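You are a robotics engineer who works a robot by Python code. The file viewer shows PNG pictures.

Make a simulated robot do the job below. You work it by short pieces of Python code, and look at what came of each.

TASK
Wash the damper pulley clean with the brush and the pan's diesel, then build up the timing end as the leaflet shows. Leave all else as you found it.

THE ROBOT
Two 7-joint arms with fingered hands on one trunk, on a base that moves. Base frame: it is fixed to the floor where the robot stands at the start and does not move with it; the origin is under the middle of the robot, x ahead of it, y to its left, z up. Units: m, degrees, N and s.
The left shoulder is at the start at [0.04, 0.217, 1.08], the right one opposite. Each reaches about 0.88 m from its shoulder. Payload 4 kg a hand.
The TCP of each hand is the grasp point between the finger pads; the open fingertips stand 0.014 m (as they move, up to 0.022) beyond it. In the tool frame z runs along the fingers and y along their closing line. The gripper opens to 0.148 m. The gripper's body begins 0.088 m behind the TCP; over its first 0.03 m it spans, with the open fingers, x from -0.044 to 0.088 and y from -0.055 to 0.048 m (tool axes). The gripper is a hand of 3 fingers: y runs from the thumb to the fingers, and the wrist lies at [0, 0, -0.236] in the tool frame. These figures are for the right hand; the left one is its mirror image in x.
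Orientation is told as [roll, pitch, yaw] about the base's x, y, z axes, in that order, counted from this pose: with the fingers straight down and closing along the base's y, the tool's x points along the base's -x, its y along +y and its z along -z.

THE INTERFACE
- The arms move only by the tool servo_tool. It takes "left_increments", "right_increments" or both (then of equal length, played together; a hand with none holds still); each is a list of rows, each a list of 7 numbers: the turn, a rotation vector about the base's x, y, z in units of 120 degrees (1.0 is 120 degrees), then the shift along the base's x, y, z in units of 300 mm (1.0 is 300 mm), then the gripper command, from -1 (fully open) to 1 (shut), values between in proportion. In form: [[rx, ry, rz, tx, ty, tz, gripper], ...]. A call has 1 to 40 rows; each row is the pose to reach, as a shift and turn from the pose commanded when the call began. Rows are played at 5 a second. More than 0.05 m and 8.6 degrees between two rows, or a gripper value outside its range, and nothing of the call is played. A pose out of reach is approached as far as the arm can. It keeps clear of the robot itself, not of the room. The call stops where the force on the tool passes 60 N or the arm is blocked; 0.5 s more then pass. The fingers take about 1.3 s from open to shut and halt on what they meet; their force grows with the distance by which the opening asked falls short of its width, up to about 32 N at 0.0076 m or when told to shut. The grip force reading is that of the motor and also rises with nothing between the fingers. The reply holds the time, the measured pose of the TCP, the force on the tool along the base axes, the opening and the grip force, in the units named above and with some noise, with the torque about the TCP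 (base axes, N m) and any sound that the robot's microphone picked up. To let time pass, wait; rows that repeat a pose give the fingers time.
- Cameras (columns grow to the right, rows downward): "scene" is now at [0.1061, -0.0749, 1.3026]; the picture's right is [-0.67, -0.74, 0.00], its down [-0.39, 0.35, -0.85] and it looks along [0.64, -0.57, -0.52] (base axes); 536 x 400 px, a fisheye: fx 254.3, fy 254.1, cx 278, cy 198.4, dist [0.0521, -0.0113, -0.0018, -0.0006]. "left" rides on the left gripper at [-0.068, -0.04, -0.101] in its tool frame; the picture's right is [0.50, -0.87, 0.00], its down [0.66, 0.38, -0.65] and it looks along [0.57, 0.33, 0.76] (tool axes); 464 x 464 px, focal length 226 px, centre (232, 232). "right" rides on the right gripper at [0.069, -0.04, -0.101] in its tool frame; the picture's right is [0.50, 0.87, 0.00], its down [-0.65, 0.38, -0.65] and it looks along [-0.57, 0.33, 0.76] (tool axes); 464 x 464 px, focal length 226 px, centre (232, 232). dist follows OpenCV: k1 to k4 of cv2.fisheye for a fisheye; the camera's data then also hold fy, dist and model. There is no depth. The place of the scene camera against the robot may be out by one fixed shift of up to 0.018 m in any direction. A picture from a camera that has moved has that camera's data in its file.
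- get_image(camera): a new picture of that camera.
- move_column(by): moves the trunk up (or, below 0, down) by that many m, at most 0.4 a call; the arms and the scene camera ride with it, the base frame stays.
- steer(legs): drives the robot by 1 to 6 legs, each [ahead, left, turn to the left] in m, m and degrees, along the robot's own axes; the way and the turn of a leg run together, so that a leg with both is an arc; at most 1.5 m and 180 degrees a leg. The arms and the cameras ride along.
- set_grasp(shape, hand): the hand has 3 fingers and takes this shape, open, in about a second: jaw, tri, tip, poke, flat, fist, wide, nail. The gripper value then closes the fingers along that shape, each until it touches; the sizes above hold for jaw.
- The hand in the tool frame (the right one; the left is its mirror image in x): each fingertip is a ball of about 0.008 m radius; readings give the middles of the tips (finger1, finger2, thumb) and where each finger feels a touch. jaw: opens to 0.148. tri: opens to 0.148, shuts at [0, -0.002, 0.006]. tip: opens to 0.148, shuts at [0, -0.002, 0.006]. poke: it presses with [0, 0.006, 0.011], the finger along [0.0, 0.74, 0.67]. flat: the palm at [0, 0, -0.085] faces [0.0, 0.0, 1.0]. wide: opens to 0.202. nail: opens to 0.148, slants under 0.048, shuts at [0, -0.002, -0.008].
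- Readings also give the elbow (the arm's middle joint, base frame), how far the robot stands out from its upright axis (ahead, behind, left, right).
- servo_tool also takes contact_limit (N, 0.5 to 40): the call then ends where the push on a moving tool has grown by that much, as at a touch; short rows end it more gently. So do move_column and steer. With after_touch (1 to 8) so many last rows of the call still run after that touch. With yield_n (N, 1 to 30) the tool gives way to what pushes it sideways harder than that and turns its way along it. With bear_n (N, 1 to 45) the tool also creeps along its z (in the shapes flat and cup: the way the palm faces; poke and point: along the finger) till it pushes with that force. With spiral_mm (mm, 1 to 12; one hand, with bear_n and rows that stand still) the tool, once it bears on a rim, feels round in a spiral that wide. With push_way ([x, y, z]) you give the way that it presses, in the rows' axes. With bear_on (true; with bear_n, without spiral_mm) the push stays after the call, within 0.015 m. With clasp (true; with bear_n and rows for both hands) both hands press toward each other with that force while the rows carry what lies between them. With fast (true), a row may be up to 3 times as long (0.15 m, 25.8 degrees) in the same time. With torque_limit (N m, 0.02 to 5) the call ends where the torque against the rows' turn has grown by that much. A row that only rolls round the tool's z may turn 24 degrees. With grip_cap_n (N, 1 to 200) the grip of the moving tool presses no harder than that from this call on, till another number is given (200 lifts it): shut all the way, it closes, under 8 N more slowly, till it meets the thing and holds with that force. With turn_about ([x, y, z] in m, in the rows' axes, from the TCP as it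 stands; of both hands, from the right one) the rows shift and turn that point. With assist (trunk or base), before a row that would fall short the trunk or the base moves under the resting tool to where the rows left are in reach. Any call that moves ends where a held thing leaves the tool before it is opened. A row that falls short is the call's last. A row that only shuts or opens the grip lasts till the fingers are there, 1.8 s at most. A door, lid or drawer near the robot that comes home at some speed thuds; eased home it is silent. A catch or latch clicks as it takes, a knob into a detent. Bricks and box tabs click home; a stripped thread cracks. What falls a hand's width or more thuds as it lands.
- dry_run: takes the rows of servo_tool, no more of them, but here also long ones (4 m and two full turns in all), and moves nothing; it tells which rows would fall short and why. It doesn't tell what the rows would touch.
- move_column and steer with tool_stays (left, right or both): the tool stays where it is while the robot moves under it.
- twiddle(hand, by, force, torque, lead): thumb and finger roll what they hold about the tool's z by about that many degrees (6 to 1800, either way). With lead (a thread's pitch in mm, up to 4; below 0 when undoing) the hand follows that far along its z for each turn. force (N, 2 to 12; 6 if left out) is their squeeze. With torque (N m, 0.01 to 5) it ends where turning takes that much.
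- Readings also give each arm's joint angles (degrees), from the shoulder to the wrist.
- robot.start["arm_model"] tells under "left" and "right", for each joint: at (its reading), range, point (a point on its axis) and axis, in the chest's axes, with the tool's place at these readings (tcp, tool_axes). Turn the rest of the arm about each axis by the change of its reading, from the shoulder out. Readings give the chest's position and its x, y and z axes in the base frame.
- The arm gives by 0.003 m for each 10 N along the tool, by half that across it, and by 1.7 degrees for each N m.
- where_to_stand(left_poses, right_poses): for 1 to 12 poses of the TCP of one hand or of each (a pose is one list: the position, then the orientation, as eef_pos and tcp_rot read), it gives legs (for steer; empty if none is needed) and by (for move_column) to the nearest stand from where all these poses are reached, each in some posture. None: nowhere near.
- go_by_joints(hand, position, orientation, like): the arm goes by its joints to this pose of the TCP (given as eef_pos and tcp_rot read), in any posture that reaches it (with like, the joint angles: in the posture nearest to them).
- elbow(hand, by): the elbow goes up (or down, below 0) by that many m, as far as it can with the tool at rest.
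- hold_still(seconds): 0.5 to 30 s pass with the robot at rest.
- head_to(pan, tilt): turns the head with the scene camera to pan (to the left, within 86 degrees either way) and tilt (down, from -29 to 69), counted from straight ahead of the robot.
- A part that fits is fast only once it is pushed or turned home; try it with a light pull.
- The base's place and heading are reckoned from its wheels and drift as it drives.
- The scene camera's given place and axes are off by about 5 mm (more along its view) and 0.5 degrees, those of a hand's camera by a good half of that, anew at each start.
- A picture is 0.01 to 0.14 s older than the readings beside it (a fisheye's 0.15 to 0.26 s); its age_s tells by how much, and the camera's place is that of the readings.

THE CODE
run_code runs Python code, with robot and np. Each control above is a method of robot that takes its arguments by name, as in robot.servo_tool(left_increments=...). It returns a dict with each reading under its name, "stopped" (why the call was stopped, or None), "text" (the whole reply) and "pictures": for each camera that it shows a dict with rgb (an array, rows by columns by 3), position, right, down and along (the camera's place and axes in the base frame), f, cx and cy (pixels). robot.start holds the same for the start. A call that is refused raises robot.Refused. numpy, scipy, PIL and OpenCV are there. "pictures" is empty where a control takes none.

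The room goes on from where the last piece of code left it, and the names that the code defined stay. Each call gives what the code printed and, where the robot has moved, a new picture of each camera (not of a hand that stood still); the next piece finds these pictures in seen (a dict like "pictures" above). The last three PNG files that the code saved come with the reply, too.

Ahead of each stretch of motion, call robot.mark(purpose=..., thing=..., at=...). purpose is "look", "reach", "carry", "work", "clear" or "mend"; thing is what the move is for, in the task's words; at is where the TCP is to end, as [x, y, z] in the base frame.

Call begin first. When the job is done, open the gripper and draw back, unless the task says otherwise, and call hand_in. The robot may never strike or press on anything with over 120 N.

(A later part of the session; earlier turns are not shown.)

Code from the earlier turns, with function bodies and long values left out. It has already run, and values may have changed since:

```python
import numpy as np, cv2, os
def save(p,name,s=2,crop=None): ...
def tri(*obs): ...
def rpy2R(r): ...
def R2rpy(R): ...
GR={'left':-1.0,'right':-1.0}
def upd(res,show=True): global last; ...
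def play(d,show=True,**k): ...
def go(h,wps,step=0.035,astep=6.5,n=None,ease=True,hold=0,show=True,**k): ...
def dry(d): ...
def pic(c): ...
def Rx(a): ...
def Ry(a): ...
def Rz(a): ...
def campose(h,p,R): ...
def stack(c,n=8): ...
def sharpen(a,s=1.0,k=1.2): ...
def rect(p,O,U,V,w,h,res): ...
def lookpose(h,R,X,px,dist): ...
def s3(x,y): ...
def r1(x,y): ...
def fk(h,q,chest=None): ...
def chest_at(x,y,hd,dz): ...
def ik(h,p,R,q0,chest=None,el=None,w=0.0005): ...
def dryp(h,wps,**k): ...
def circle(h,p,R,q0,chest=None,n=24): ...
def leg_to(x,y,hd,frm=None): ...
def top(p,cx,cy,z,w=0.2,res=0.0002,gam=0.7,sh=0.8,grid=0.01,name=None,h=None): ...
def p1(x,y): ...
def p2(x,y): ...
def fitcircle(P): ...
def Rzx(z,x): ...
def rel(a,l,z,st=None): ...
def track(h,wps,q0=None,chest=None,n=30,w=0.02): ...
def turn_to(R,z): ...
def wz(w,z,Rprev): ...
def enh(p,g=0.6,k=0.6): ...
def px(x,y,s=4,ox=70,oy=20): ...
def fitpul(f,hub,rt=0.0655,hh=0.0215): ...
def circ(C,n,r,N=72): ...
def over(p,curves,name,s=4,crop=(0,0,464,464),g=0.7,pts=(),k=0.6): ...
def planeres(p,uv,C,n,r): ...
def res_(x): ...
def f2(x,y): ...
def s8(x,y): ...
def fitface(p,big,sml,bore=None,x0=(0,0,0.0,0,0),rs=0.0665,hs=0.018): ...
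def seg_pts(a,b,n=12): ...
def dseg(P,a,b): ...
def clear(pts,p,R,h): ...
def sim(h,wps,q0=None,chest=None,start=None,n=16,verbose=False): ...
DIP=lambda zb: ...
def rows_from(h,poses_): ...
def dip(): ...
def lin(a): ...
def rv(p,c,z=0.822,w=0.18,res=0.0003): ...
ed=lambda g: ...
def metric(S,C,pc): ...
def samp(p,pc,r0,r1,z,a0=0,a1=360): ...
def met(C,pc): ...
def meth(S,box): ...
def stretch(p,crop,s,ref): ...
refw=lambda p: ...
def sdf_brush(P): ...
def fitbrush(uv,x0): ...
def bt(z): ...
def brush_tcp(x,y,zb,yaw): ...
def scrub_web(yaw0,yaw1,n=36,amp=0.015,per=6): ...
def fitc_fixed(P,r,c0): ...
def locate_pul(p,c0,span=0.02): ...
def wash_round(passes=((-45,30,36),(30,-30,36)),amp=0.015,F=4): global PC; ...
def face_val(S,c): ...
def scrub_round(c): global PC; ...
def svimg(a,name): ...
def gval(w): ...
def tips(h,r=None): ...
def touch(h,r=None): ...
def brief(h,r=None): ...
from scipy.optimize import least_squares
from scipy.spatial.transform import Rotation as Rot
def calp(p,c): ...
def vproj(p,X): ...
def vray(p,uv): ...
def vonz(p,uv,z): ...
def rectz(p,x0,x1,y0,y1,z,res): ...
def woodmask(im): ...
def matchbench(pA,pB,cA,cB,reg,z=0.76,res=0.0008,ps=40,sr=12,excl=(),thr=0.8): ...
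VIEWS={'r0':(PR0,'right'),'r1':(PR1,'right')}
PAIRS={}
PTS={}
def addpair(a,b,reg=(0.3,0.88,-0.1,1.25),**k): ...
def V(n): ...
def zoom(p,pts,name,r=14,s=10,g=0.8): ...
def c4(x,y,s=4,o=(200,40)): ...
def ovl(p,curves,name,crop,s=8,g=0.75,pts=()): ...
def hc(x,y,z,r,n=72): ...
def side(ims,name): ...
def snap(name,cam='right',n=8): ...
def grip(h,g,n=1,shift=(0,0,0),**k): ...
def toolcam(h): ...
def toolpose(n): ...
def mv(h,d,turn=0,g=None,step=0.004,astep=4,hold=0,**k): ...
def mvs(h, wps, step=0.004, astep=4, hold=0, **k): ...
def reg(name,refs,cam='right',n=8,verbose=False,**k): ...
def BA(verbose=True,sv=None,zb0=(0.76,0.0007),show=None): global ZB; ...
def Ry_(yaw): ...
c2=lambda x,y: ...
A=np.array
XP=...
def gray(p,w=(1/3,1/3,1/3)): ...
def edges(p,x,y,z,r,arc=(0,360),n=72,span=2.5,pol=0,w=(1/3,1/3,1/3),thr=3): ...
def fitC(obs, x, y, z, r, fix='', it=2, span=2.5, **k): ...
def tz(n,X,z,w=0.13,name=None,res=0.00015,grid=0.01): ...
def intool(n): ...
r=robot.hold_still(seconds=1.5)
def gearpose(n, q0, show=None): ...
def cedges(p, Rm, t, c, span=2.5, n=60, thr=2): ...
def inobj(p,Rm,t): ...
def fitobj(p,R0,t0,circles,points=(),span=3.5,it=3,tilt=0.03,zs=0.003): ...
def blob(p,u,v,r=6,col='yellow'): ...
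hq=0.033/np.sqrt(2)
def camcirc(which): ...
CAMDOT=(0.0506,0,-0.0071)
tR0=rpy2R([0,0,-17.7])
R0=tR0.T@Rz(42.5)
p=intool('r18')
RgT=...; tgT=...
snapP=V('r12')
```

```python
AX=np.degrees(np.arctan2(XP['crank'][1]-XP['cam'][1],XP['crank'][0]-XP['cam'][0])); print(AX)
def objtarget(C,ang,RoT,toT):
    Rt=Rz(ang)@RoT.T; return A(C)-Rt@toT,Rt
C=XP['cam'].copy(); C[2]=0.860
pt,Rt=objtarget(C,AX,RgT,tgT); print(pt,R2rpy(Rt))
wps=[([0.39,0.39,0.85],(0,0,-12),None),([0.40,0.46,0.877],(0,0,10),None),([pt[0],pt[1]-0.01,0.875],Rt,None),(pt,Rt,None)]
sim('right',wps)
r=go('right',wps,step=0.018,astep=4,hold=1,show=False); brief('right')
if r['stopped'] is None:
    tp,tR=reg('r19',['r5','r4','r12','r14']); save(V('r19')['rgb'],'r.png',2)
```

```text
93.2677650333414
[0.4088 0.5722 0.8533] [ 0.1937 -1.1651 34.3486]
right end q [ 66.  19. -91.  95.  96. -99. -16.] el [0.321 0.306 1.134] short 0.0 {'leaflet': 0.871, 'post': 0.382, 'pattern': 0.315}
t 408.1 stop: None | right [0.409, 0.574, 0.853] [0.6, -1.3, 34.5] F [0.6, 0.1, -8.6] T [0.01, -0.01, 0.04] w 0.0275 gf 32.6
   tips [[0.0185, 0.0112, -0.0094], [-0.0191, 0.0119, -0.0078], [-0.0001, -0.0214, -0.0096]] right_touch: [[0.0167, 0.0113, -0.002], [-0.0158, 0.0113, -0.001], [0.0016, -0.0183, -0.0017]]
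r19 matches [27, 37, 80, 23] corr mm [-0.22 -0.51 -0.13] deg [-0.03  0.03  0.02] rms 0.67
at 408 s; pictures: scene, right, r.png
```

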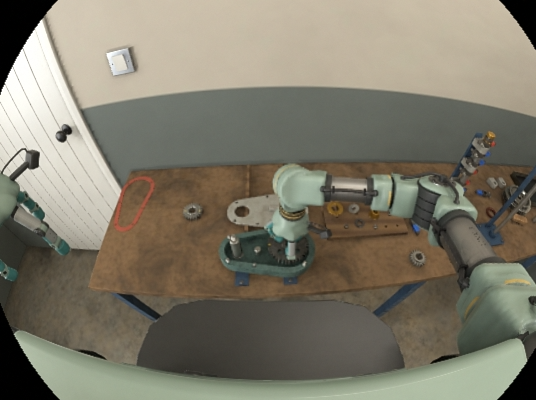

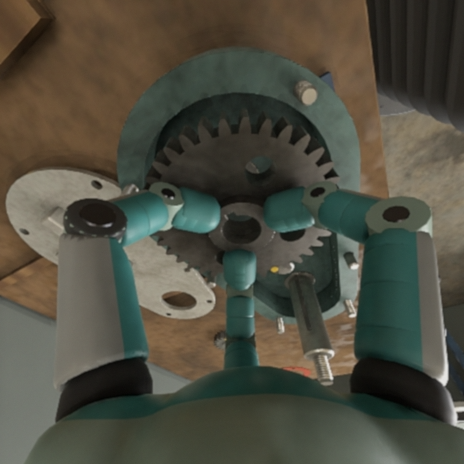

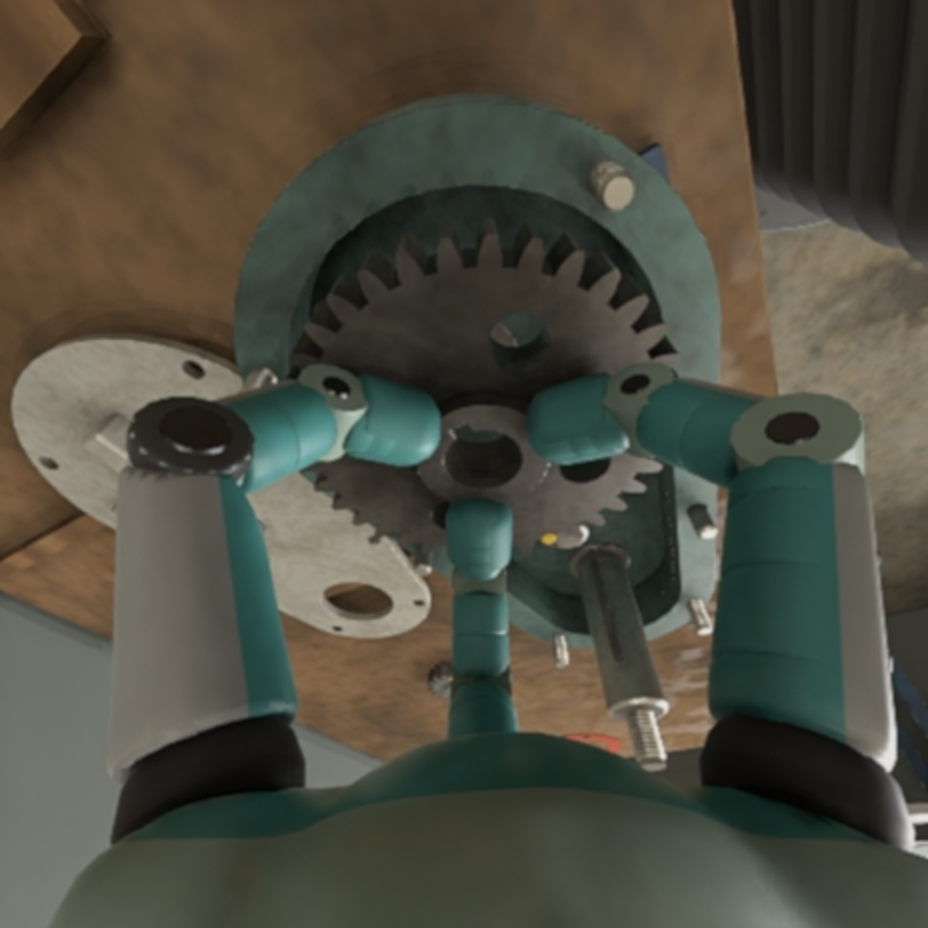

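```python
f19={'stud1':c2(617,194),'dowN':c2(709,533),'stud2':c2(705,632),'crank':c2(654,766),'cvh3':c2(193,369),'cvh4':c2(48,464),'stud4':c2(562,665),'cvh2':c2(338,629)}
zoom(V('r19'),list(f19.values()),'a.png',r=14,s=10)
for k in f19:
    if k in XP: print(k,np.round(f19[k],1),vproj(V('r19'),XP[k])[0].round(1))
for r0,pol in((0.062,1),(0.078,0)):
    print(fitC([(V('r19'),(170,330))],0.4083,0.5725,0.8255,r0,fix='z',pol=pol,span=4,it=3,thr=1.5))
p=intool('r19'); RgT,tgT=fitobj(p,RgT,tgT,camcirc([1]),[(CAMDOT,blob(p,274.3,269.3))])
print('gear',tp+tR@tgT,(tR@RgT)[:,2],np.degrees(np.arctan2((tR@RgT)[1,0],(tR@RgT)[0,0])))
ovl(V('r19'),[hc(0.4083,0.5725,0.8255,0.062,144),hc(0.4083,0.5725,0.8255,0.078,144)],'b.png',(100,30,380,240),4)
```

```text
stud1 [308.2  96.8] [309.2  98.1]
dowN [354.2 266.2] [354.6 267.3]
stud2 [352.2 315.8] [352.6 315.7]
crank [326.8 382.8] [326.8 383.3]
cvh3 [ 96.2 184.2] [ 97.2 188.1]
cvh4 [ 23.8 231.8] [ 23.5 230.5]
cvh2 [168.8 314.2] [168.  313.8]
(array([0.4099, 0.5733, 0.8255, 0.0612]), [69], 0.08)
(array([0.4078, 0.5764, 0.8255, 0.0808]), [37], 0.15)
fit n [60, 24] t [ 0.0002  0.0008 -0.0064] axis [ 0.0073  0.0334 -0.9994] xdir 120.3 sd [0.31 0.25 0.47] [0.52 0.57 0.2 ]
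gear [0.4083 0.574  0.8589] [-0.0359  0.0046  0.9993] 94.13995029261557
at 408 s; pictures: a.png, b.png
```

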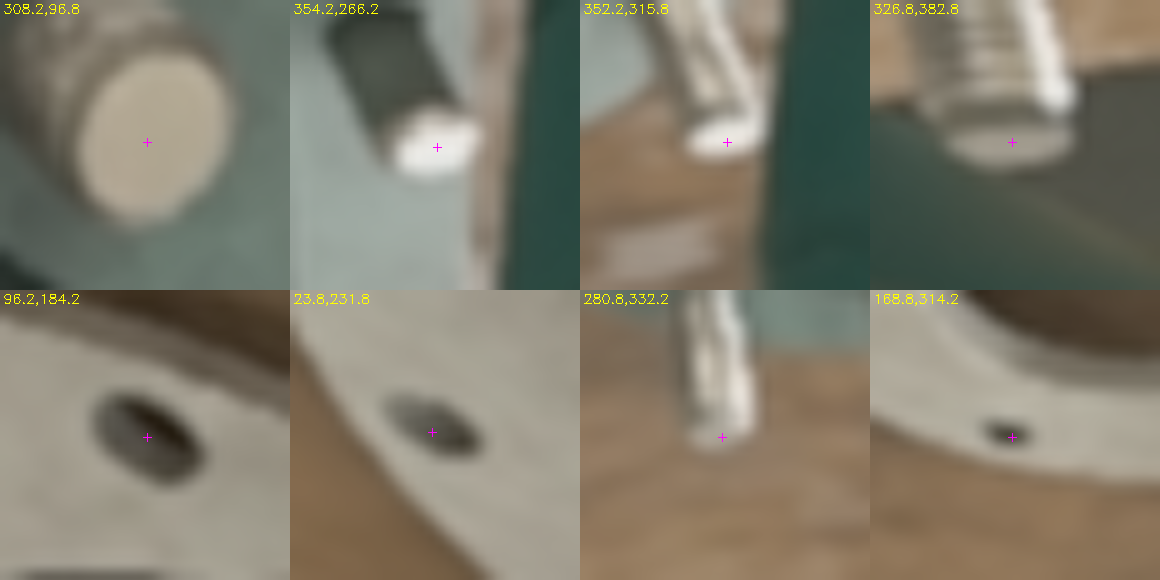

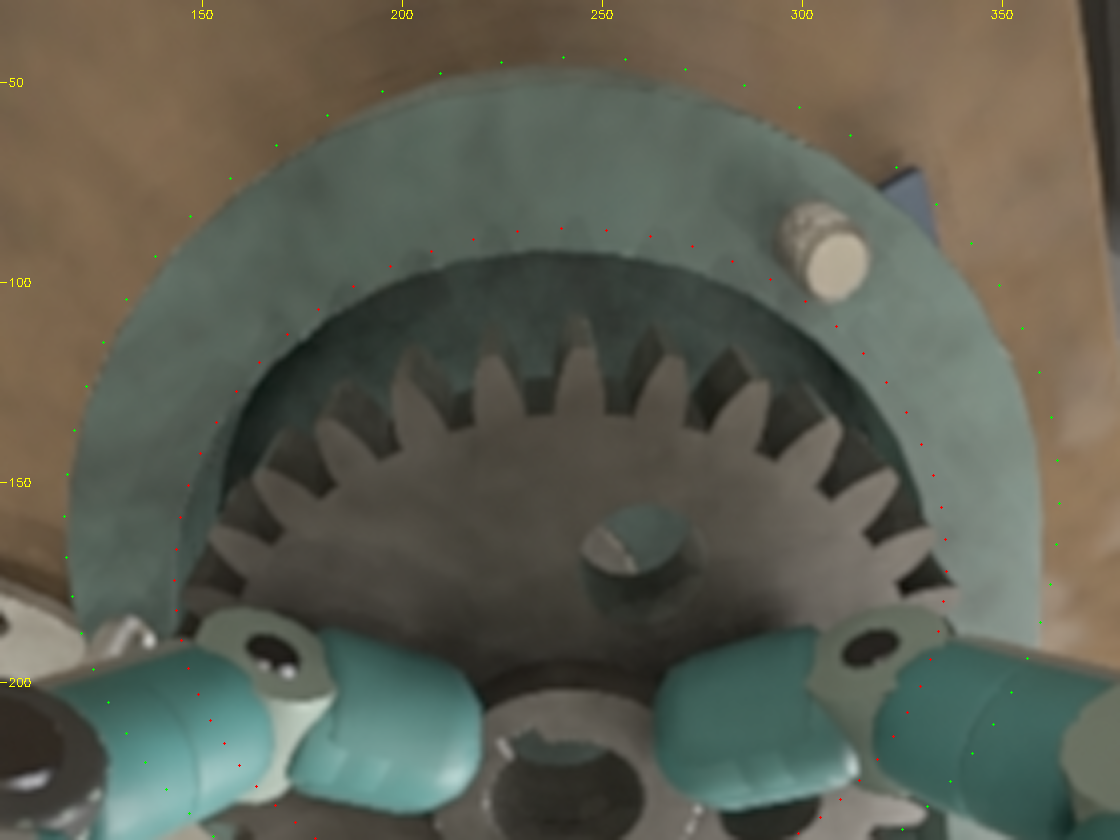

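```python
for k,uv in {'stud1':(308.9,96.2),'dowN':(354.1,266.2),'stud2':(352.0,315.3),'crank':(326.5,383.0),'cvh3':(96.4,184.4),'cvh4':(23.9,231.3),'cvh2':(168.2,314.0)}.items(): PTS[k]['r19']=A(uv)
PTS['stud4']={'r19':A([280.5,332.0]),'s0':A(c4(184,458,8,(205,180)))}
for k in [k for k in PAIRS if k[0] in('r6','r7','r8','r9')]: del PAIRS[k]
XP=BA(show=['stud1','stud2','stud3','stud4','cam','idl','crank','dowN','hF'])
tp,tR=toolpose('r19'); print(tp,R2rpy(tR))
print(fitC([(V('r12'),(0,360))],0.4085,0.5726,0.8257,0.009,fix='z',pol=-1), fitC([(V('r12'),(0,360)),(V('r4'),(90,270))],0.4085,0.5726,0.803,0.0165,pol=-1))
print(fitC([(V('r19'),(170,330)),(V('r4'),(170,290))],0.4083,0.5725,0.8255,0.062,fix='z',pol=1,span=5,it=3,thr=1.5))
p=intool('r18'); RgT,tgT=fitobj(p,R0,A([0,0.0006,-0.0066]),camcirc([1])+[(hq,hq,-0.0082,0.0076,1,(-90,60))],[(CAMDOT,blob(p,273.7,269.7))])
G=tR@RgT; print('gear bottom',tp+tR@tgT-0.022*G[:,2],G[:,2],np.degrees(np.arctan2(G[1,0],G[0,0])))
```

```text
right t mm [-4.13 -0.57 -3.49] ± [0.19 0.56 0.6 ] r deg [ 0.12 -0.11  0.27] ± [0.04 0.05 0.06]
scene t mm [11.43  8.68 -4.01] ± [1.23 1.35 1.13] r deg [0.07 0.37 0.17] ± [0.14 0.13 0.12]
zb 0.7599 rms 0.46 n 6911
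   cam [0.4084 0.5725 0.8248] ± [0.4 0.4 1. ]
   stud2 [0.3605 0.7396 0.842 ] ± [0.5 0.4 0.7]
   hF [0.4649 0.6378 0.8257] ± [0.5 0.4 0.8]
   dowN [0.3498 0.665  0.8386] ± [0.4 0.4 0.8]
   idl [0.4034 0.6599 0.8244] ± [0.5 0.4 0.9]
   stud3 [0.4699 0.5357 0.8372] ± [1.4 0.9 3.7]
   crank [0.3998 0.7197 0.9002] ± [0.4 0.5 0.7]
   stud1 [0.3555 0.5301 0.8411] ± [0.4 0.3 0.7]
   stud4 [0.4364 0.7454 0.8414] ± [0.7 1.2 1. ]
[0.4088 0.5739 0.8526] [ 0.5178 -1.1179 34.5201]
(array([0.4089, 0.5728, 0.8257, 0.009 ]), [59], 0.06) (array([0.4092, 0.5734, 0.8012, 0.0169]), [56, 72], 0.18)
(array([0.4096, 0.573 , 0.8255, 0.0609]), [66, 51], 0.11)
fit n [60, 51, 60] t [ 0.0004  0.0003 -0.0065] axis [-0.02    0.0029 -0.9998] xdir 121.1 sd [0.19 0.18 0.34] [0.25 0.48 0.19]
gear bottom [0.4082 0.5739 0.837 ] [ 0.0038 -0.0048  1.    ] 93.45483044844454
at 408 s; pictures: none, as the robot has not moved
```

```python
robot.mark(purpose="work",thing="cam gear",at=[0.4096,0.5728,0.819])
r=mvs('right',[((0.0008,-0.0013,-0.006),0,None,0.003),((0.0008,-0.0013,-0.038),0,None,0.002)],contact_limit=6); brief('right')
snap('r20'); save(V('r20')['rgb'],'r.png',2)
```

```text
t 412.2 stop: None | right [0.4113, 0.5718, 0.8175] [0.6, -1.2, 34.5] F [-0.6, -2.3, -4.5] T [-0.03, 0.1, 0.01] w 0.0275 gf 31.5
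   tips [[0.02, 0.0124, -0.0078], [-0.0204, 0.0121, -0.0084], [-0.0001, -0.0214, -0.0096]] right_touch: [[0.0163, 0.0111, -0.0016], [-0.0151, 0.0109, -0.0012], [0.0005, -0.0178, -0.0013]]
at 412 s; pictures: scene, right, r.png
```

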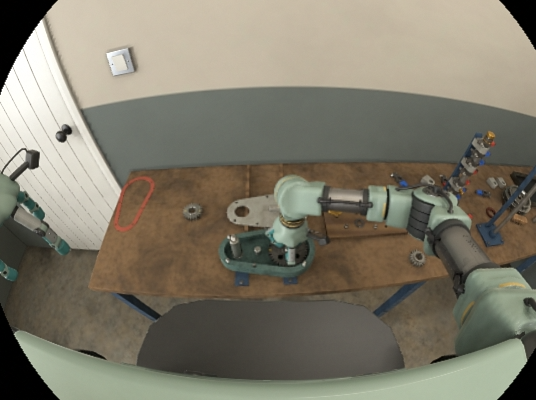

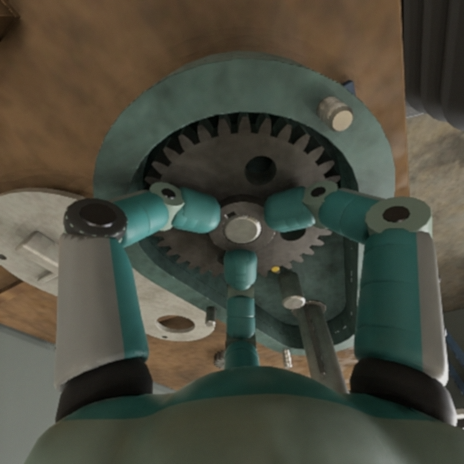

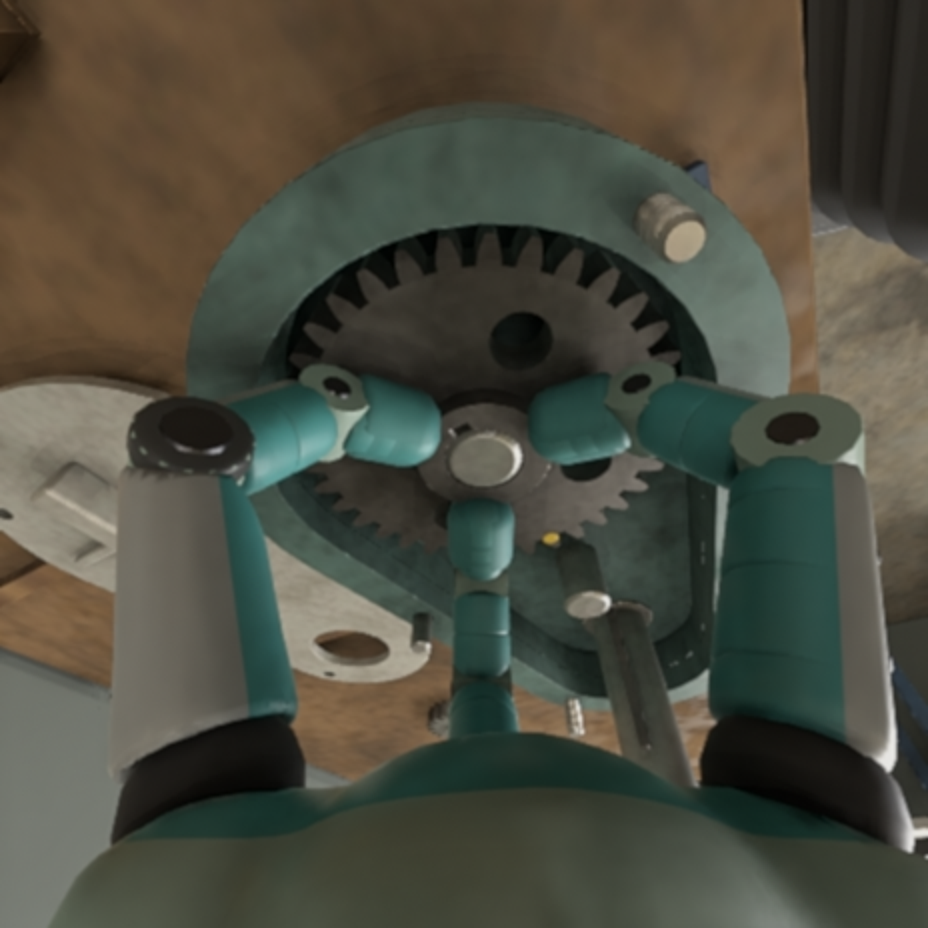

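```python
r=mv('right',(-0.0005,0,-0.012),step=0.0015,contact_limit=22,hold=1); brief('right')
snap('r21'); side([ovl(intool(n),[],None,(200,190,290,270),7) for n in ('r20','r21')],'a.png')
```

```text
t 414.5 stop: stopped in row 9 (right hand): the force on the tool changed by as much as was asked; the commanded pose now lies on the row's line, as far along as the tool got | right [0.409, 0.5718, 0.8164] [0.7, -1.2, 34.5] F [-3.1, -1.1, -2.7] T [-0.08, -0.04, 0.01] w 0.0297 gf 32.2
   tips [[0.0193, 0.0114, -0.009], [-0.0203, 0.0108, -0.0095], [0.0004, -0.0227, -0.0089]] right_touch: [[0.0154, 0.0094, -0.0024], [-0.0156, 0.0114, -0.0019], [0.0012, -0.0193, -0.0019]]
   | stopped in row 9 (right hand): the force on the tool changed by as much as was asked; the commanded pose now lies on the row's line, as far along as the tool got
at 415 s; pictures: scene, a.png
```

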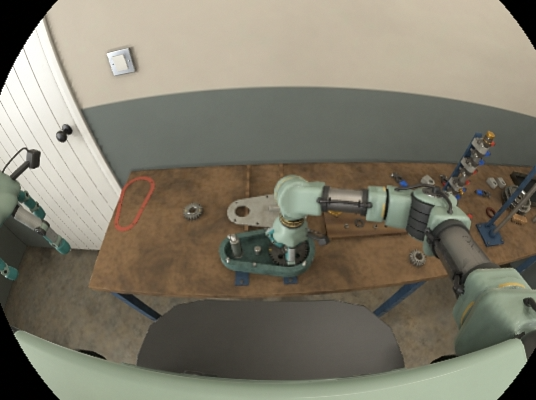

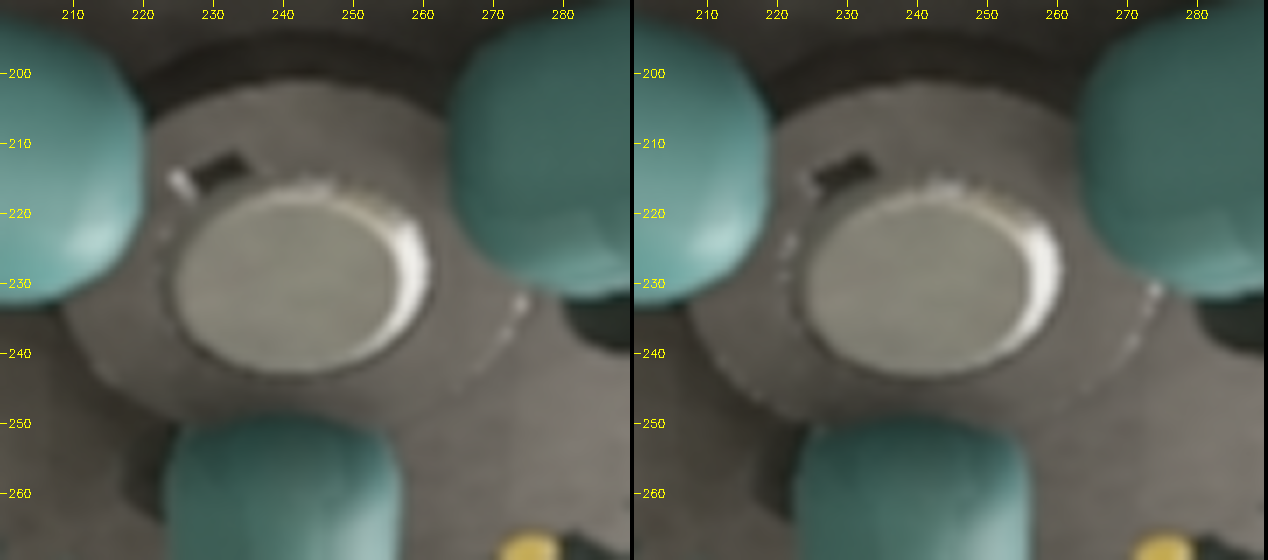

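```python
r=mv('right',(0.0005,0.0003,-0.016),step=0.003,contact_limit=36); brief('right')
snap('r22'); side([ovl(intool(n),[],None,(200,190,290,270),7) for n in ('r21','r22')],'a.png')
```

```text
t 416.1 stop: None | right [0.4118, 0.5728, 0.8166] [0.6, -1.5, 34.5] F [-7.7, -5.2, 27.4] T [-0.03, 0.06, -0.12] w 0.0316 gf 31.9
   tips [[0.0207, 0.0109, -0.0099], [-0.0201, 0.0106, -0.0104], [-0.0003, -0.0226, -0.0096]] right_touch: [[0.0172, 0.01, -0.0036], [-0.0165, 0.0107, -0.0028], [0.0011, -0.0191, -0.0035]]
at 416 s; pictures: scene, left, a.png
```

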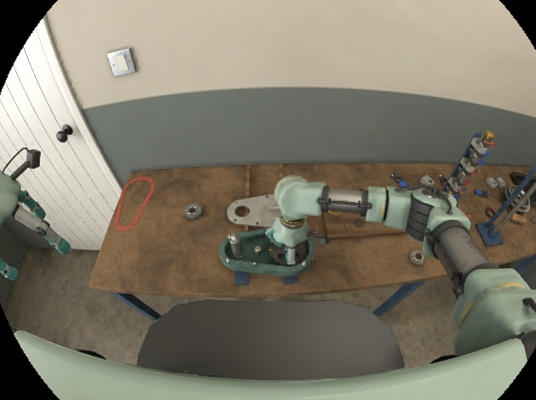

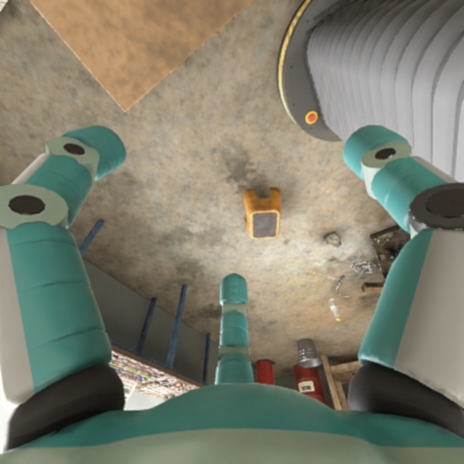

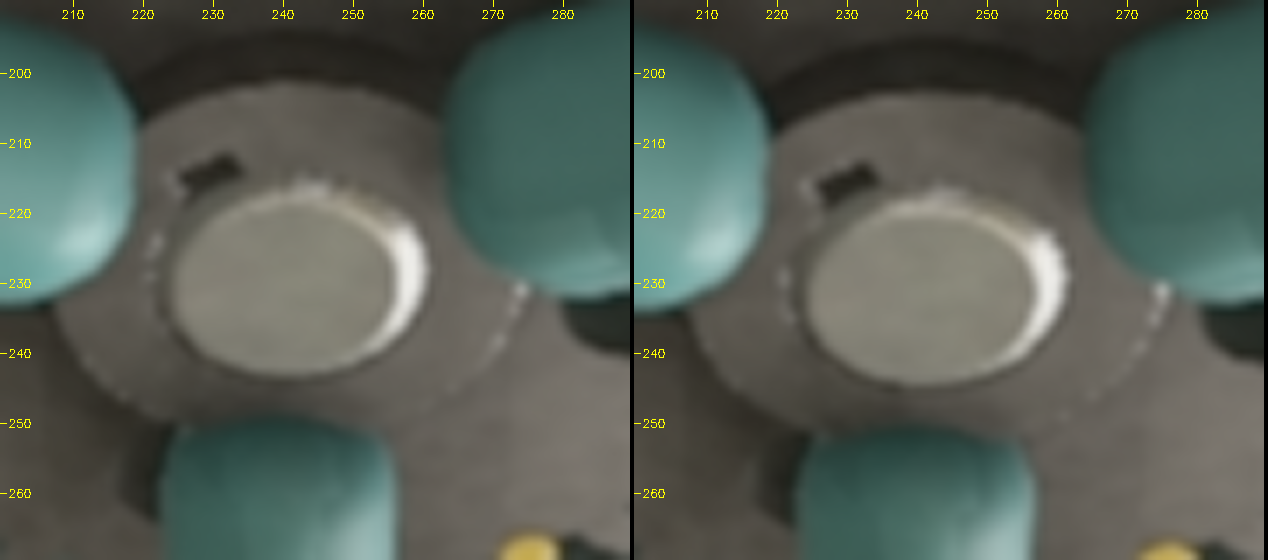

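```python
robot.mark(purpose="clear",thing="cam gear",at=[0.409,0.572,0.87])
r=mvs('right',[((-0.001,0,0.012),0,None,0.012),((-0.001,0,0.014),0,gval(0.046),0.012),((-0.001,0,0.06),0,None,0.016)]); brief('right')
snap('r23')
robot.mark(purpose="reach",thing="crank gear",at=[0.397,0.150,0.775])
wps=[([0.405,0.45,0.875],(0,0,20),None),([0.397,0.22,0.85],(0,0,-10),None),([0.396,0.15,0.82],(0,0,-13),gval(0.048))]
sim('right',wps)
r=go('right',wps,step=0.04,show=False); brief('right')
tp,tR=reg('r24',['r0','r1','r14']); save(V('r24')['rgb'],'r.png',2); save(V('r23')['rgb'],'b.png',2)
print(tri((V('r24'),240,187),(V('r0'),185,213)))
```

```text
t 417.7 stop: None | right [0.4102, 0.5728, 0.8592] [0.4, -1.3, 34.6] F [0.3, -0.6, -0.1] T [-0.02, 0.0, -0.02] w 0.0475 gf 0.1
   tips [[0.0257, 0.0155, -0.0074], [-0.0263, 0.0145, -0.0089], [-0.0007, -0.0309, -0.0079]] right no touch
right end q [ 57.  65. -85.  85.  99. -76. -32.] el [0.157 0.079 1.182] short 0.0 {'leaflet': 0.83, 'post': 0.336, 'pattern': 0.211}
t 421.5 stop: None | right [0.3972, 0.1506, 0.8207] [0.2, 0.3, -12.9] F [0.7, -0.1, 0.1] T [0.0, 0.03, -0.01] w 0.0484 gf 0.1
   tips [[0.0266, 0.0159, -0.0085], [-0.0269, 0.0146, -0.0092], [0.0, -0.0322, -0.0079]] right no touch
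r24 matches [80, 80, 56] corr mm [ 0.3   0.42 -0.14] deg [ 0.03  0.1  -0.06] rms 0.95
(array([0.3931, 0.1523, 0.7798]), [0.0027, 0.0027])
at 421 s; pictures: scene, right, r.png, b.png
```

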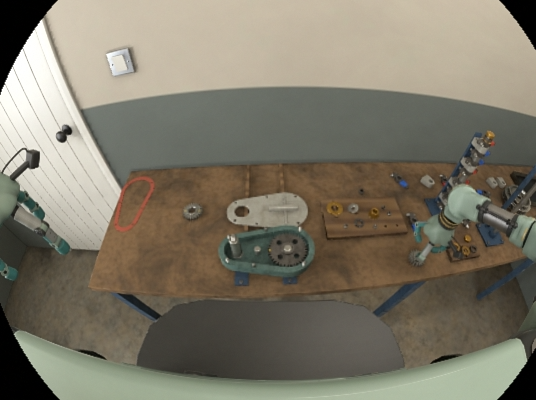

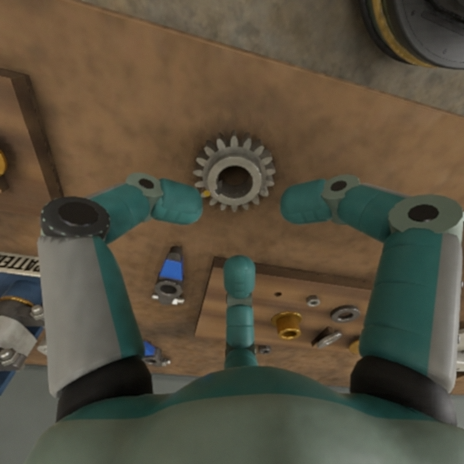

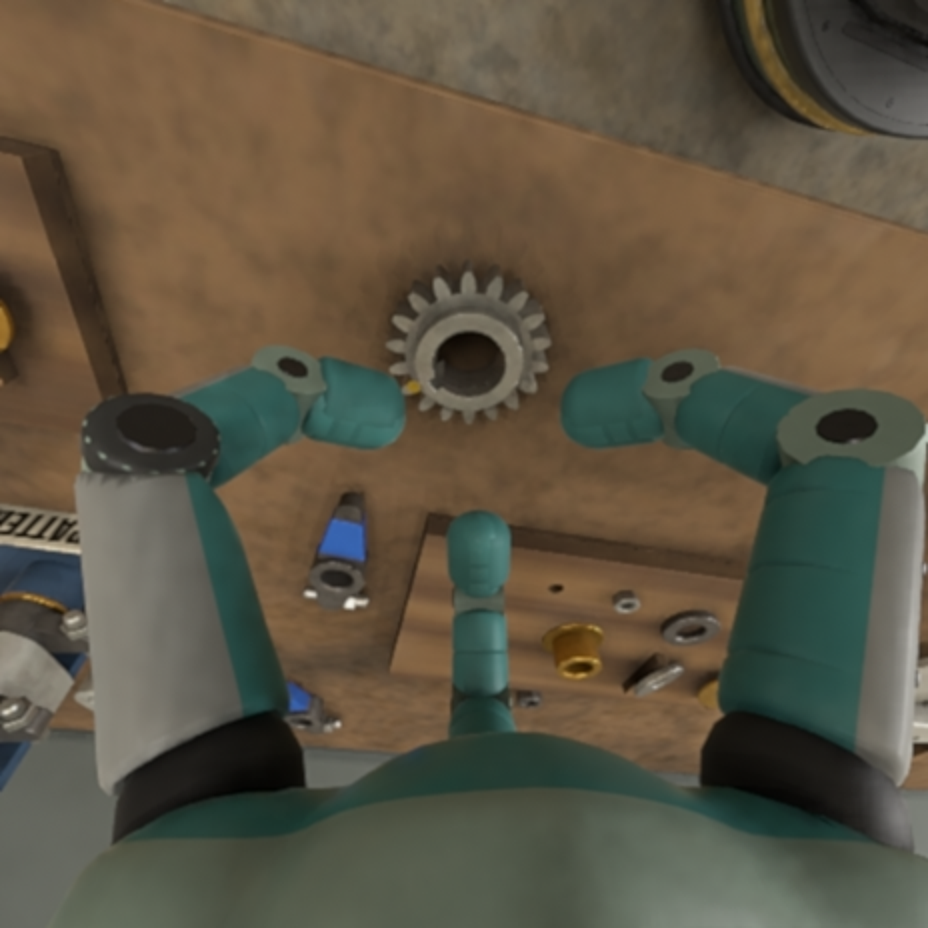

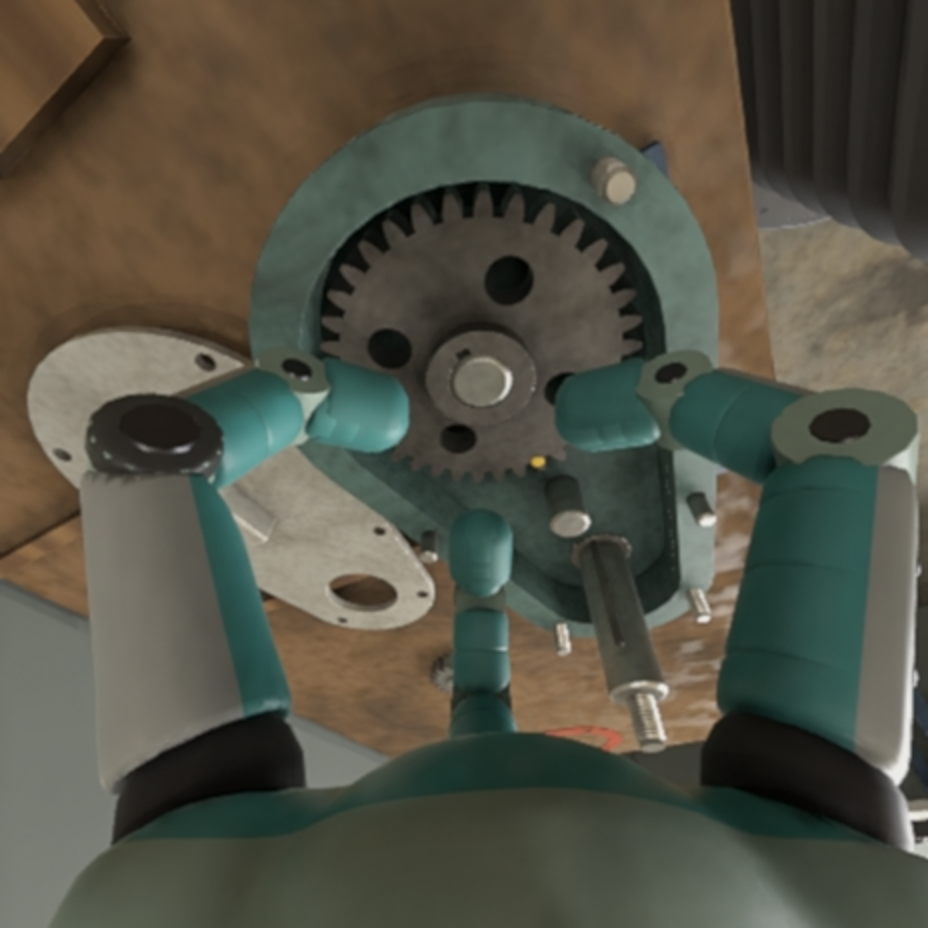

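```python
O=[(V('r24'),(0,280)),(V('r0'),(0,280))]
b,n_,e_=fitC(O,0.394,0.148,0.782,0.013,pol=1,span=4,it=3); print(b,n_,e_)
b1,n_,e_=fitC(O[:1],0.394,0.148,0.7823,0.013,fix='z',pol=1,span=4,it=3); print(b1,n_,e_)
print(tri((V('r24'),*blob(V('r24'),206,193.5,4)),(V('r1'),*blob(V('r1'),39.5,9,5))))
tz('r24',b1,0.7823,w=0.08,res=0.0001,name='a.png'); tz('r24',b1,0.7741,w=0.08,res=0.0001,name='b.png')
# crank: shoulder, key
side([ovl(V('r23'),[hc(0.3998,0.7197,0.878,0.0125),hc(0.3998,0.7197,0.8012,0.017),hc(0.3998,0.7197,0.9002,0.005),hc(0.3998,0.7197,0.8255,0.034,144)],None,(250,240,370,390),6)],'c.png')
```

```text
[0.393  0.1465 0.7812 0.0126] [72, 72] 0.2
[0.3924 0.1463 0.7823 0.0127] [72] 0.07
(array([0.4114, 0.1298, 0.774 ]), [0.0, 0.0])
at 421 s; pictures: a.png, b.png, c.png
```

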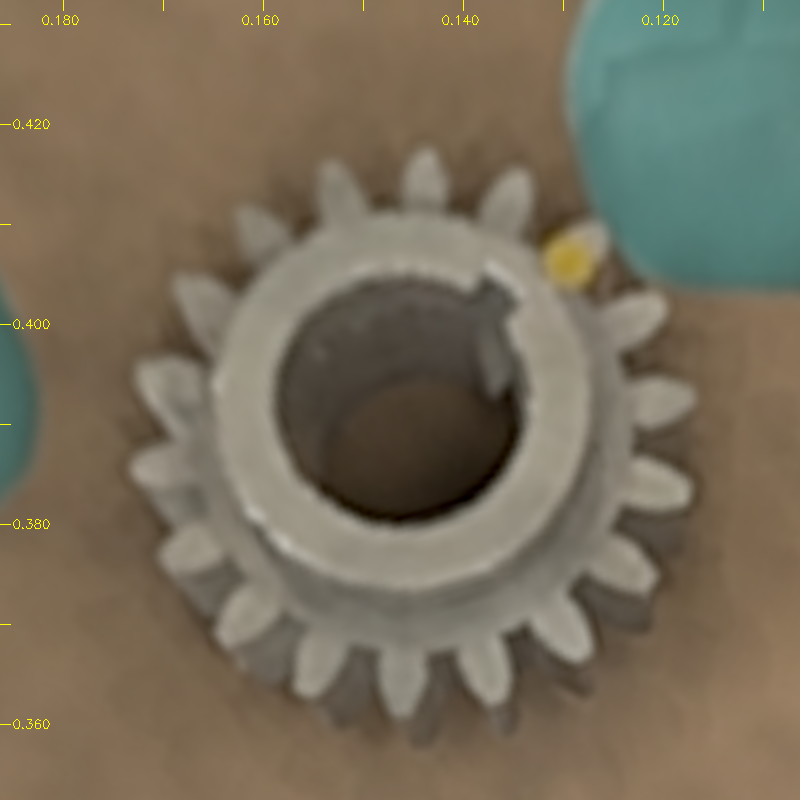

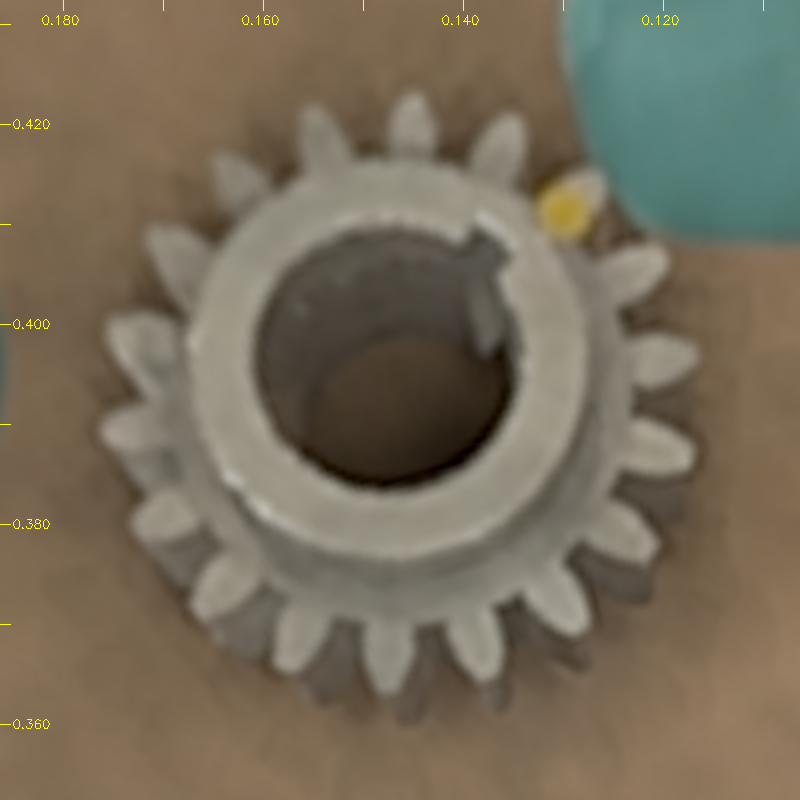

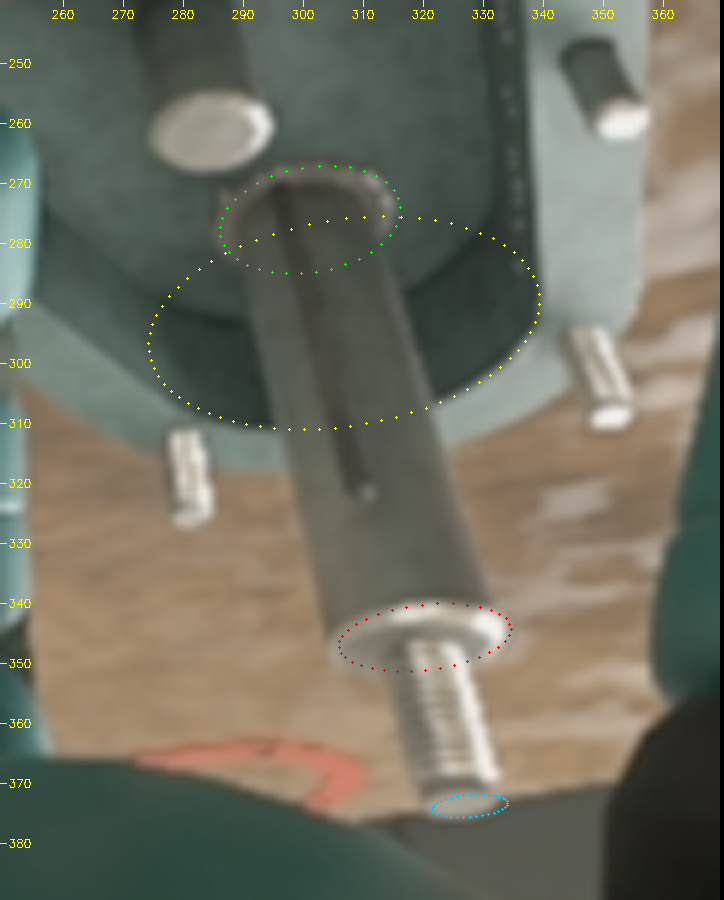

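```python
KG=A([0.3927,0.1464,0.7733]); dd=KG-tp; print(dd)
r=mvs('right',[((dd[0],dd[1],-0.03),0,gval(0.046),0.01),(dd,0,None,0.003)],contact_limit=4); brief('right')
r=robot.servo_tool(right_increments=[[0,0,0,0,0,0,1.0]]*2); GR['right']=1.0; upd(r,False); brief('right')
robot.mark(purpose="carry",thing="crank gear",at=[0.40,0.72,0.93])
r=mvs('right',[((0,0,0.006),0,None,0.003),((0,0,0.03),0,None,0.008)],hold=1); brief('right')
snap('r25'); ovl(intool('r25'),[],'a.png',(170,160,310,290),7)
```

```text
[-0.0041 -0.0041 -0.0482]
t 424.6 stop: None | right [0.3916, 0.1462, 0.774] [0.3, 0.3, -12.9] F [-1.5, 0.7, 2.0] T [0.04, 0.01, -0.01] w 0.0484 gf 0.1
   tips [[0.0277, 0.0148, -0.0077], [-0.0269, 0.0146, -0.0092], [0.0002, -0.0314, -0.0074]] right_touch: [[0.0229, 0.0149, 0.0003], [-0.0235, 0.0136, -0.0001], -]
t 425.6 stop: None | right [0.3911, 0.1459, 0.7718] [0.2, 0.3, -12.9] F [1.0, 0.7, 1.9] T [-0.03, 0.02, -0.02] w 0.035 gf 28.9
   tips [[0.0201, 0.0106, -0.0094], [-0.0219, 0.0114, -0.0087], [-0.0001, -0.0239, -0.0089]] right_touch: [[0.0152, 0.0094, -0.0062], [-0.0183, 0.0111, -0.0068], [-0.0004, -0.0177, -0.0055]]
t 427.1 stop: None | right [0.3924, 0.1456, 0.8021] [0.2, 0.3, -12.9] F [0.1, -0.4, -2.4] T [-0.04, 0.01, -0.01] w 0.0322 gf 32.4
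   tips [[0.0203, 0.0111, -0.0091], [-0.0219, 0.0114, -0.0087], [-0.0001, -0.0239, -0.0089]] right_touch: [[0.016, 0.009, -0.0045], [-0.0167, 0.011, -0.0049], [-0.0005, -0.0187, -0.0038]]
at 427 s; pictures: scene, right, a.png
```

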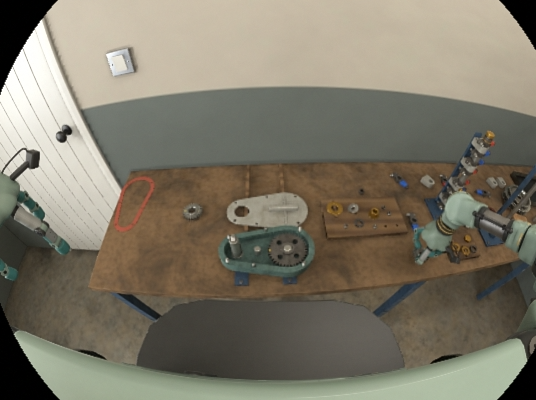

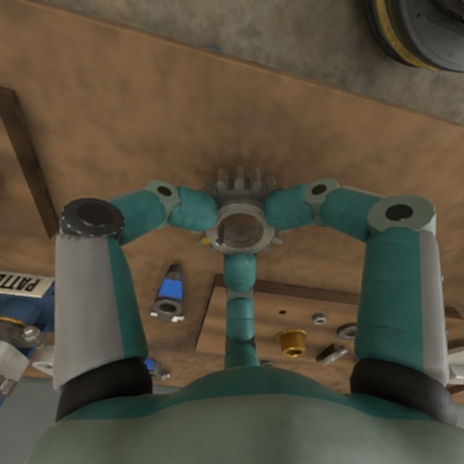

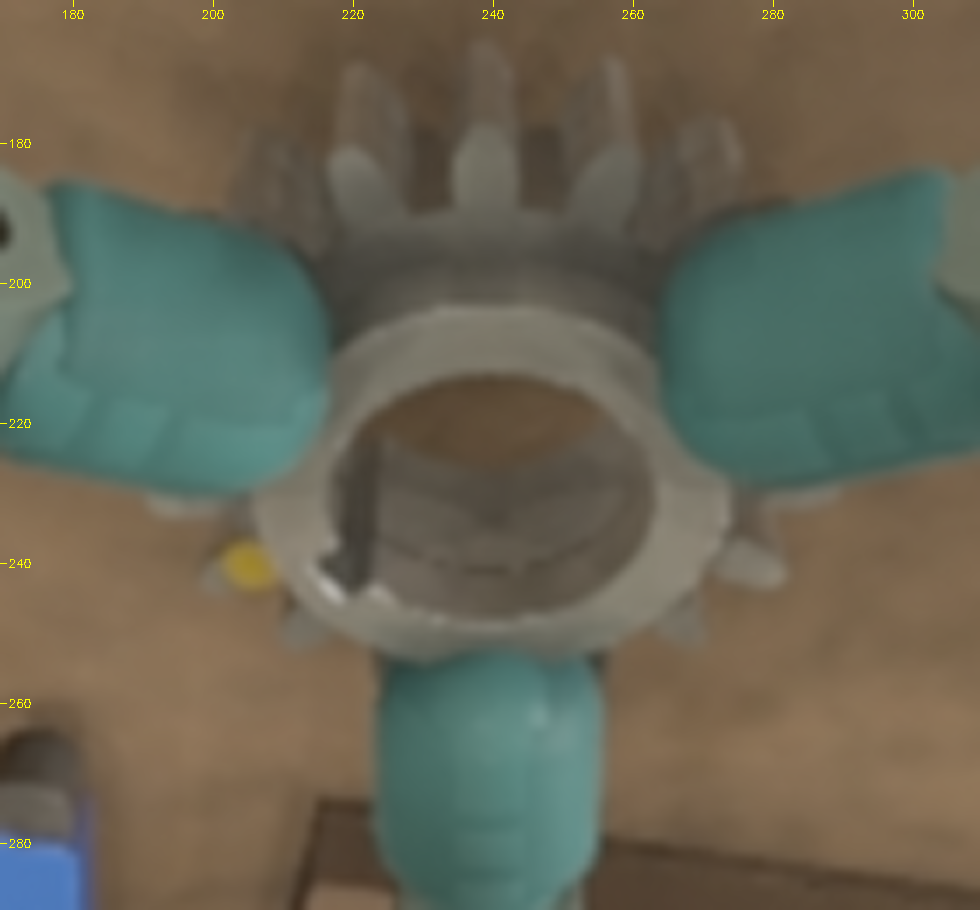

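```python
p=intool('r25'); tR0=rpy2R([0,0,-12.9]); R0=tR0.T@Rz(-42.3)
KDOT=(0.0249,0,-0.0075)
def kcirc(az):  # az: camera azimuth in the object frame
    return [(0,0,0,0.0128,1,(az-100,az+90)),(0,0,0,0.0128,0,(az+140,az+225)),(0,0,-0.022,0.0128,0,(az+150,az+210))]
az=(210-12.9)+42.3
RkT,tkT=fitobj(p,R0,A([0,0,-0.009]),kcirc(az),[(KDOT,blob(p,205.3,240.3,4)),((0.0301*np.cos(np.radians(240)),0.0301*np.sin(np.radians(240)),-0.0082),A([238.9,177.4]))],span=2.5)
ovl(inobj(p,RkT,tkT),[hc(0,0,0,0.0128),hc(0,0,-0.022,0.0128),hc(0,0,0,0.0187),hc(0,0,-0.0082,0.030,36),hc(0,0,-0.022,0.030,36)],'a.png',(170,160,310,290),7,pts=[KDOT])
CK=A([0.4001,0.7199,0.930]); pt,Rt=objtarget(CK,AX-180,RkT,tkT); print(pt,R2rpy(Rt))
wps=[([0.395,0.25,0.89],(0,0,-20),None),([0.40,0.55,0.94],(0,0,-48),None),([pt[0],pt[1]-0.02,0.937],Rt,None),(pt,Rt,None)]
sim('right',wps)
```

```text
fit n [60, 60, 20] t [-0.0007  0.0002 -0.0065] axis [ 0.0325 -0.0198 -0.9993] xdir -151.4 sd [0.29 0.18 0.4 ] [0.52 0.21 0.24]
[0.3993 0.7205 0.9235] [ -1.1346   1.865  -58.1426]
right end q [ 79.  -3. -97.  79. 112. -97.  81.] el [0.349 0.447 1.204] short 0.0 {'leaflet': 0.835, 'post': 0.354, 'pattern': 0.228}
at 427 s; pictures: a.png
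```

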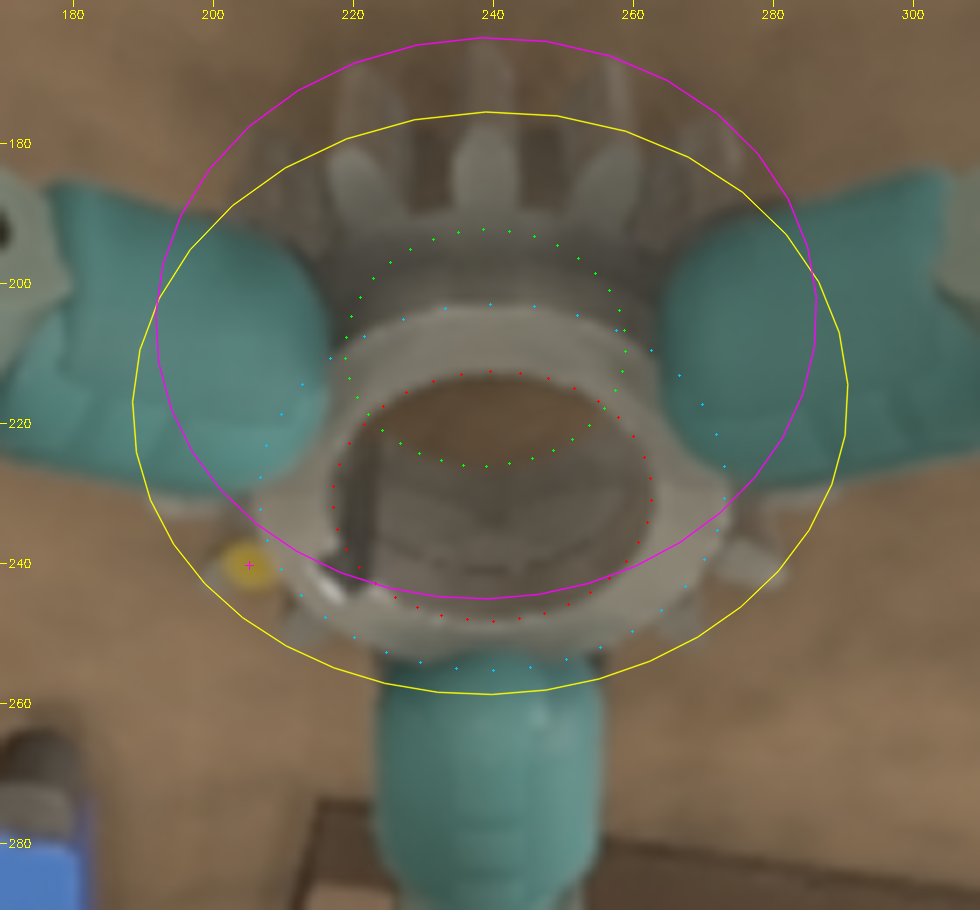

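```python
q=V('r24')
print('bottom',fitC([(q,(-10,50))],0.3924,0.1463,0.760,0.0127,fix='xyr',pol=0,span=3,it=2))
print('hub',fitC([(q,(0,360))],0.3924,0.1463,0.7823,0.0187,fix='z',pol=-1,span=3,it=2))
for z in (0.7735,0.774,0.775): print(z,vonz(q,blob(q,206,193.5,4),z)[0][:2]-[0.3924,0.1463])
ovl(inobj(q,Rz(-42.3),A([0.3924,0.1463,0.7823])),[hc(0,0,0,0.0127),hc(0,0,-0.022,0.0127),hc(0,0,0,0.0187),hc(0,0,-0.0082,0.030,144),hc(0,0,-0.022,0.030,144),hc(0,0,-0.0082,0.0232,144)],'a.png',(185,125,285,220),10,pts=[KDOT])
```

```text
Traceback (most recent call last):
  File "code158", line 2, in <module>
    print('bottom',fitC([(q,(-10,50))],0.3924,0.1463,0.760,0.0127,fix='xyr',pol=0,span=3,it=2))
                   ~~~~^^^^^^^^^^^^^^^^^^^^^^^^^^^^^^^^^^^^^^^^^^^^^^^^^^^^^^^^^^^^^^^^^^^^^^^
  File "code141", line 26, in fitC
    s=least_squares(f,q[free],loss='cauchy',f_scale=0.25,x_scale=0.001); q[free]=s.x
  File "code141", line 25, in f
    return np.concatenate([np.linalg.norm(vonz(p,e,q2[2])[:,:2]-q2[:2],axis=1)-q2[3] for p,e in E if len(e)])*1000
           ~~~~~~~~~~~~~~^^^^^^^^^^^^^^^^^^^^^^^^^^^^^^^^^^^^^^^^^^^^^^^^^^^^^^^^^^^^^^^^^^^^^^^^^^^^^^^^^^^^
ValueError: need at least one array to concatenate
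at 427 s; pictures: none, as the robot has not moved
```

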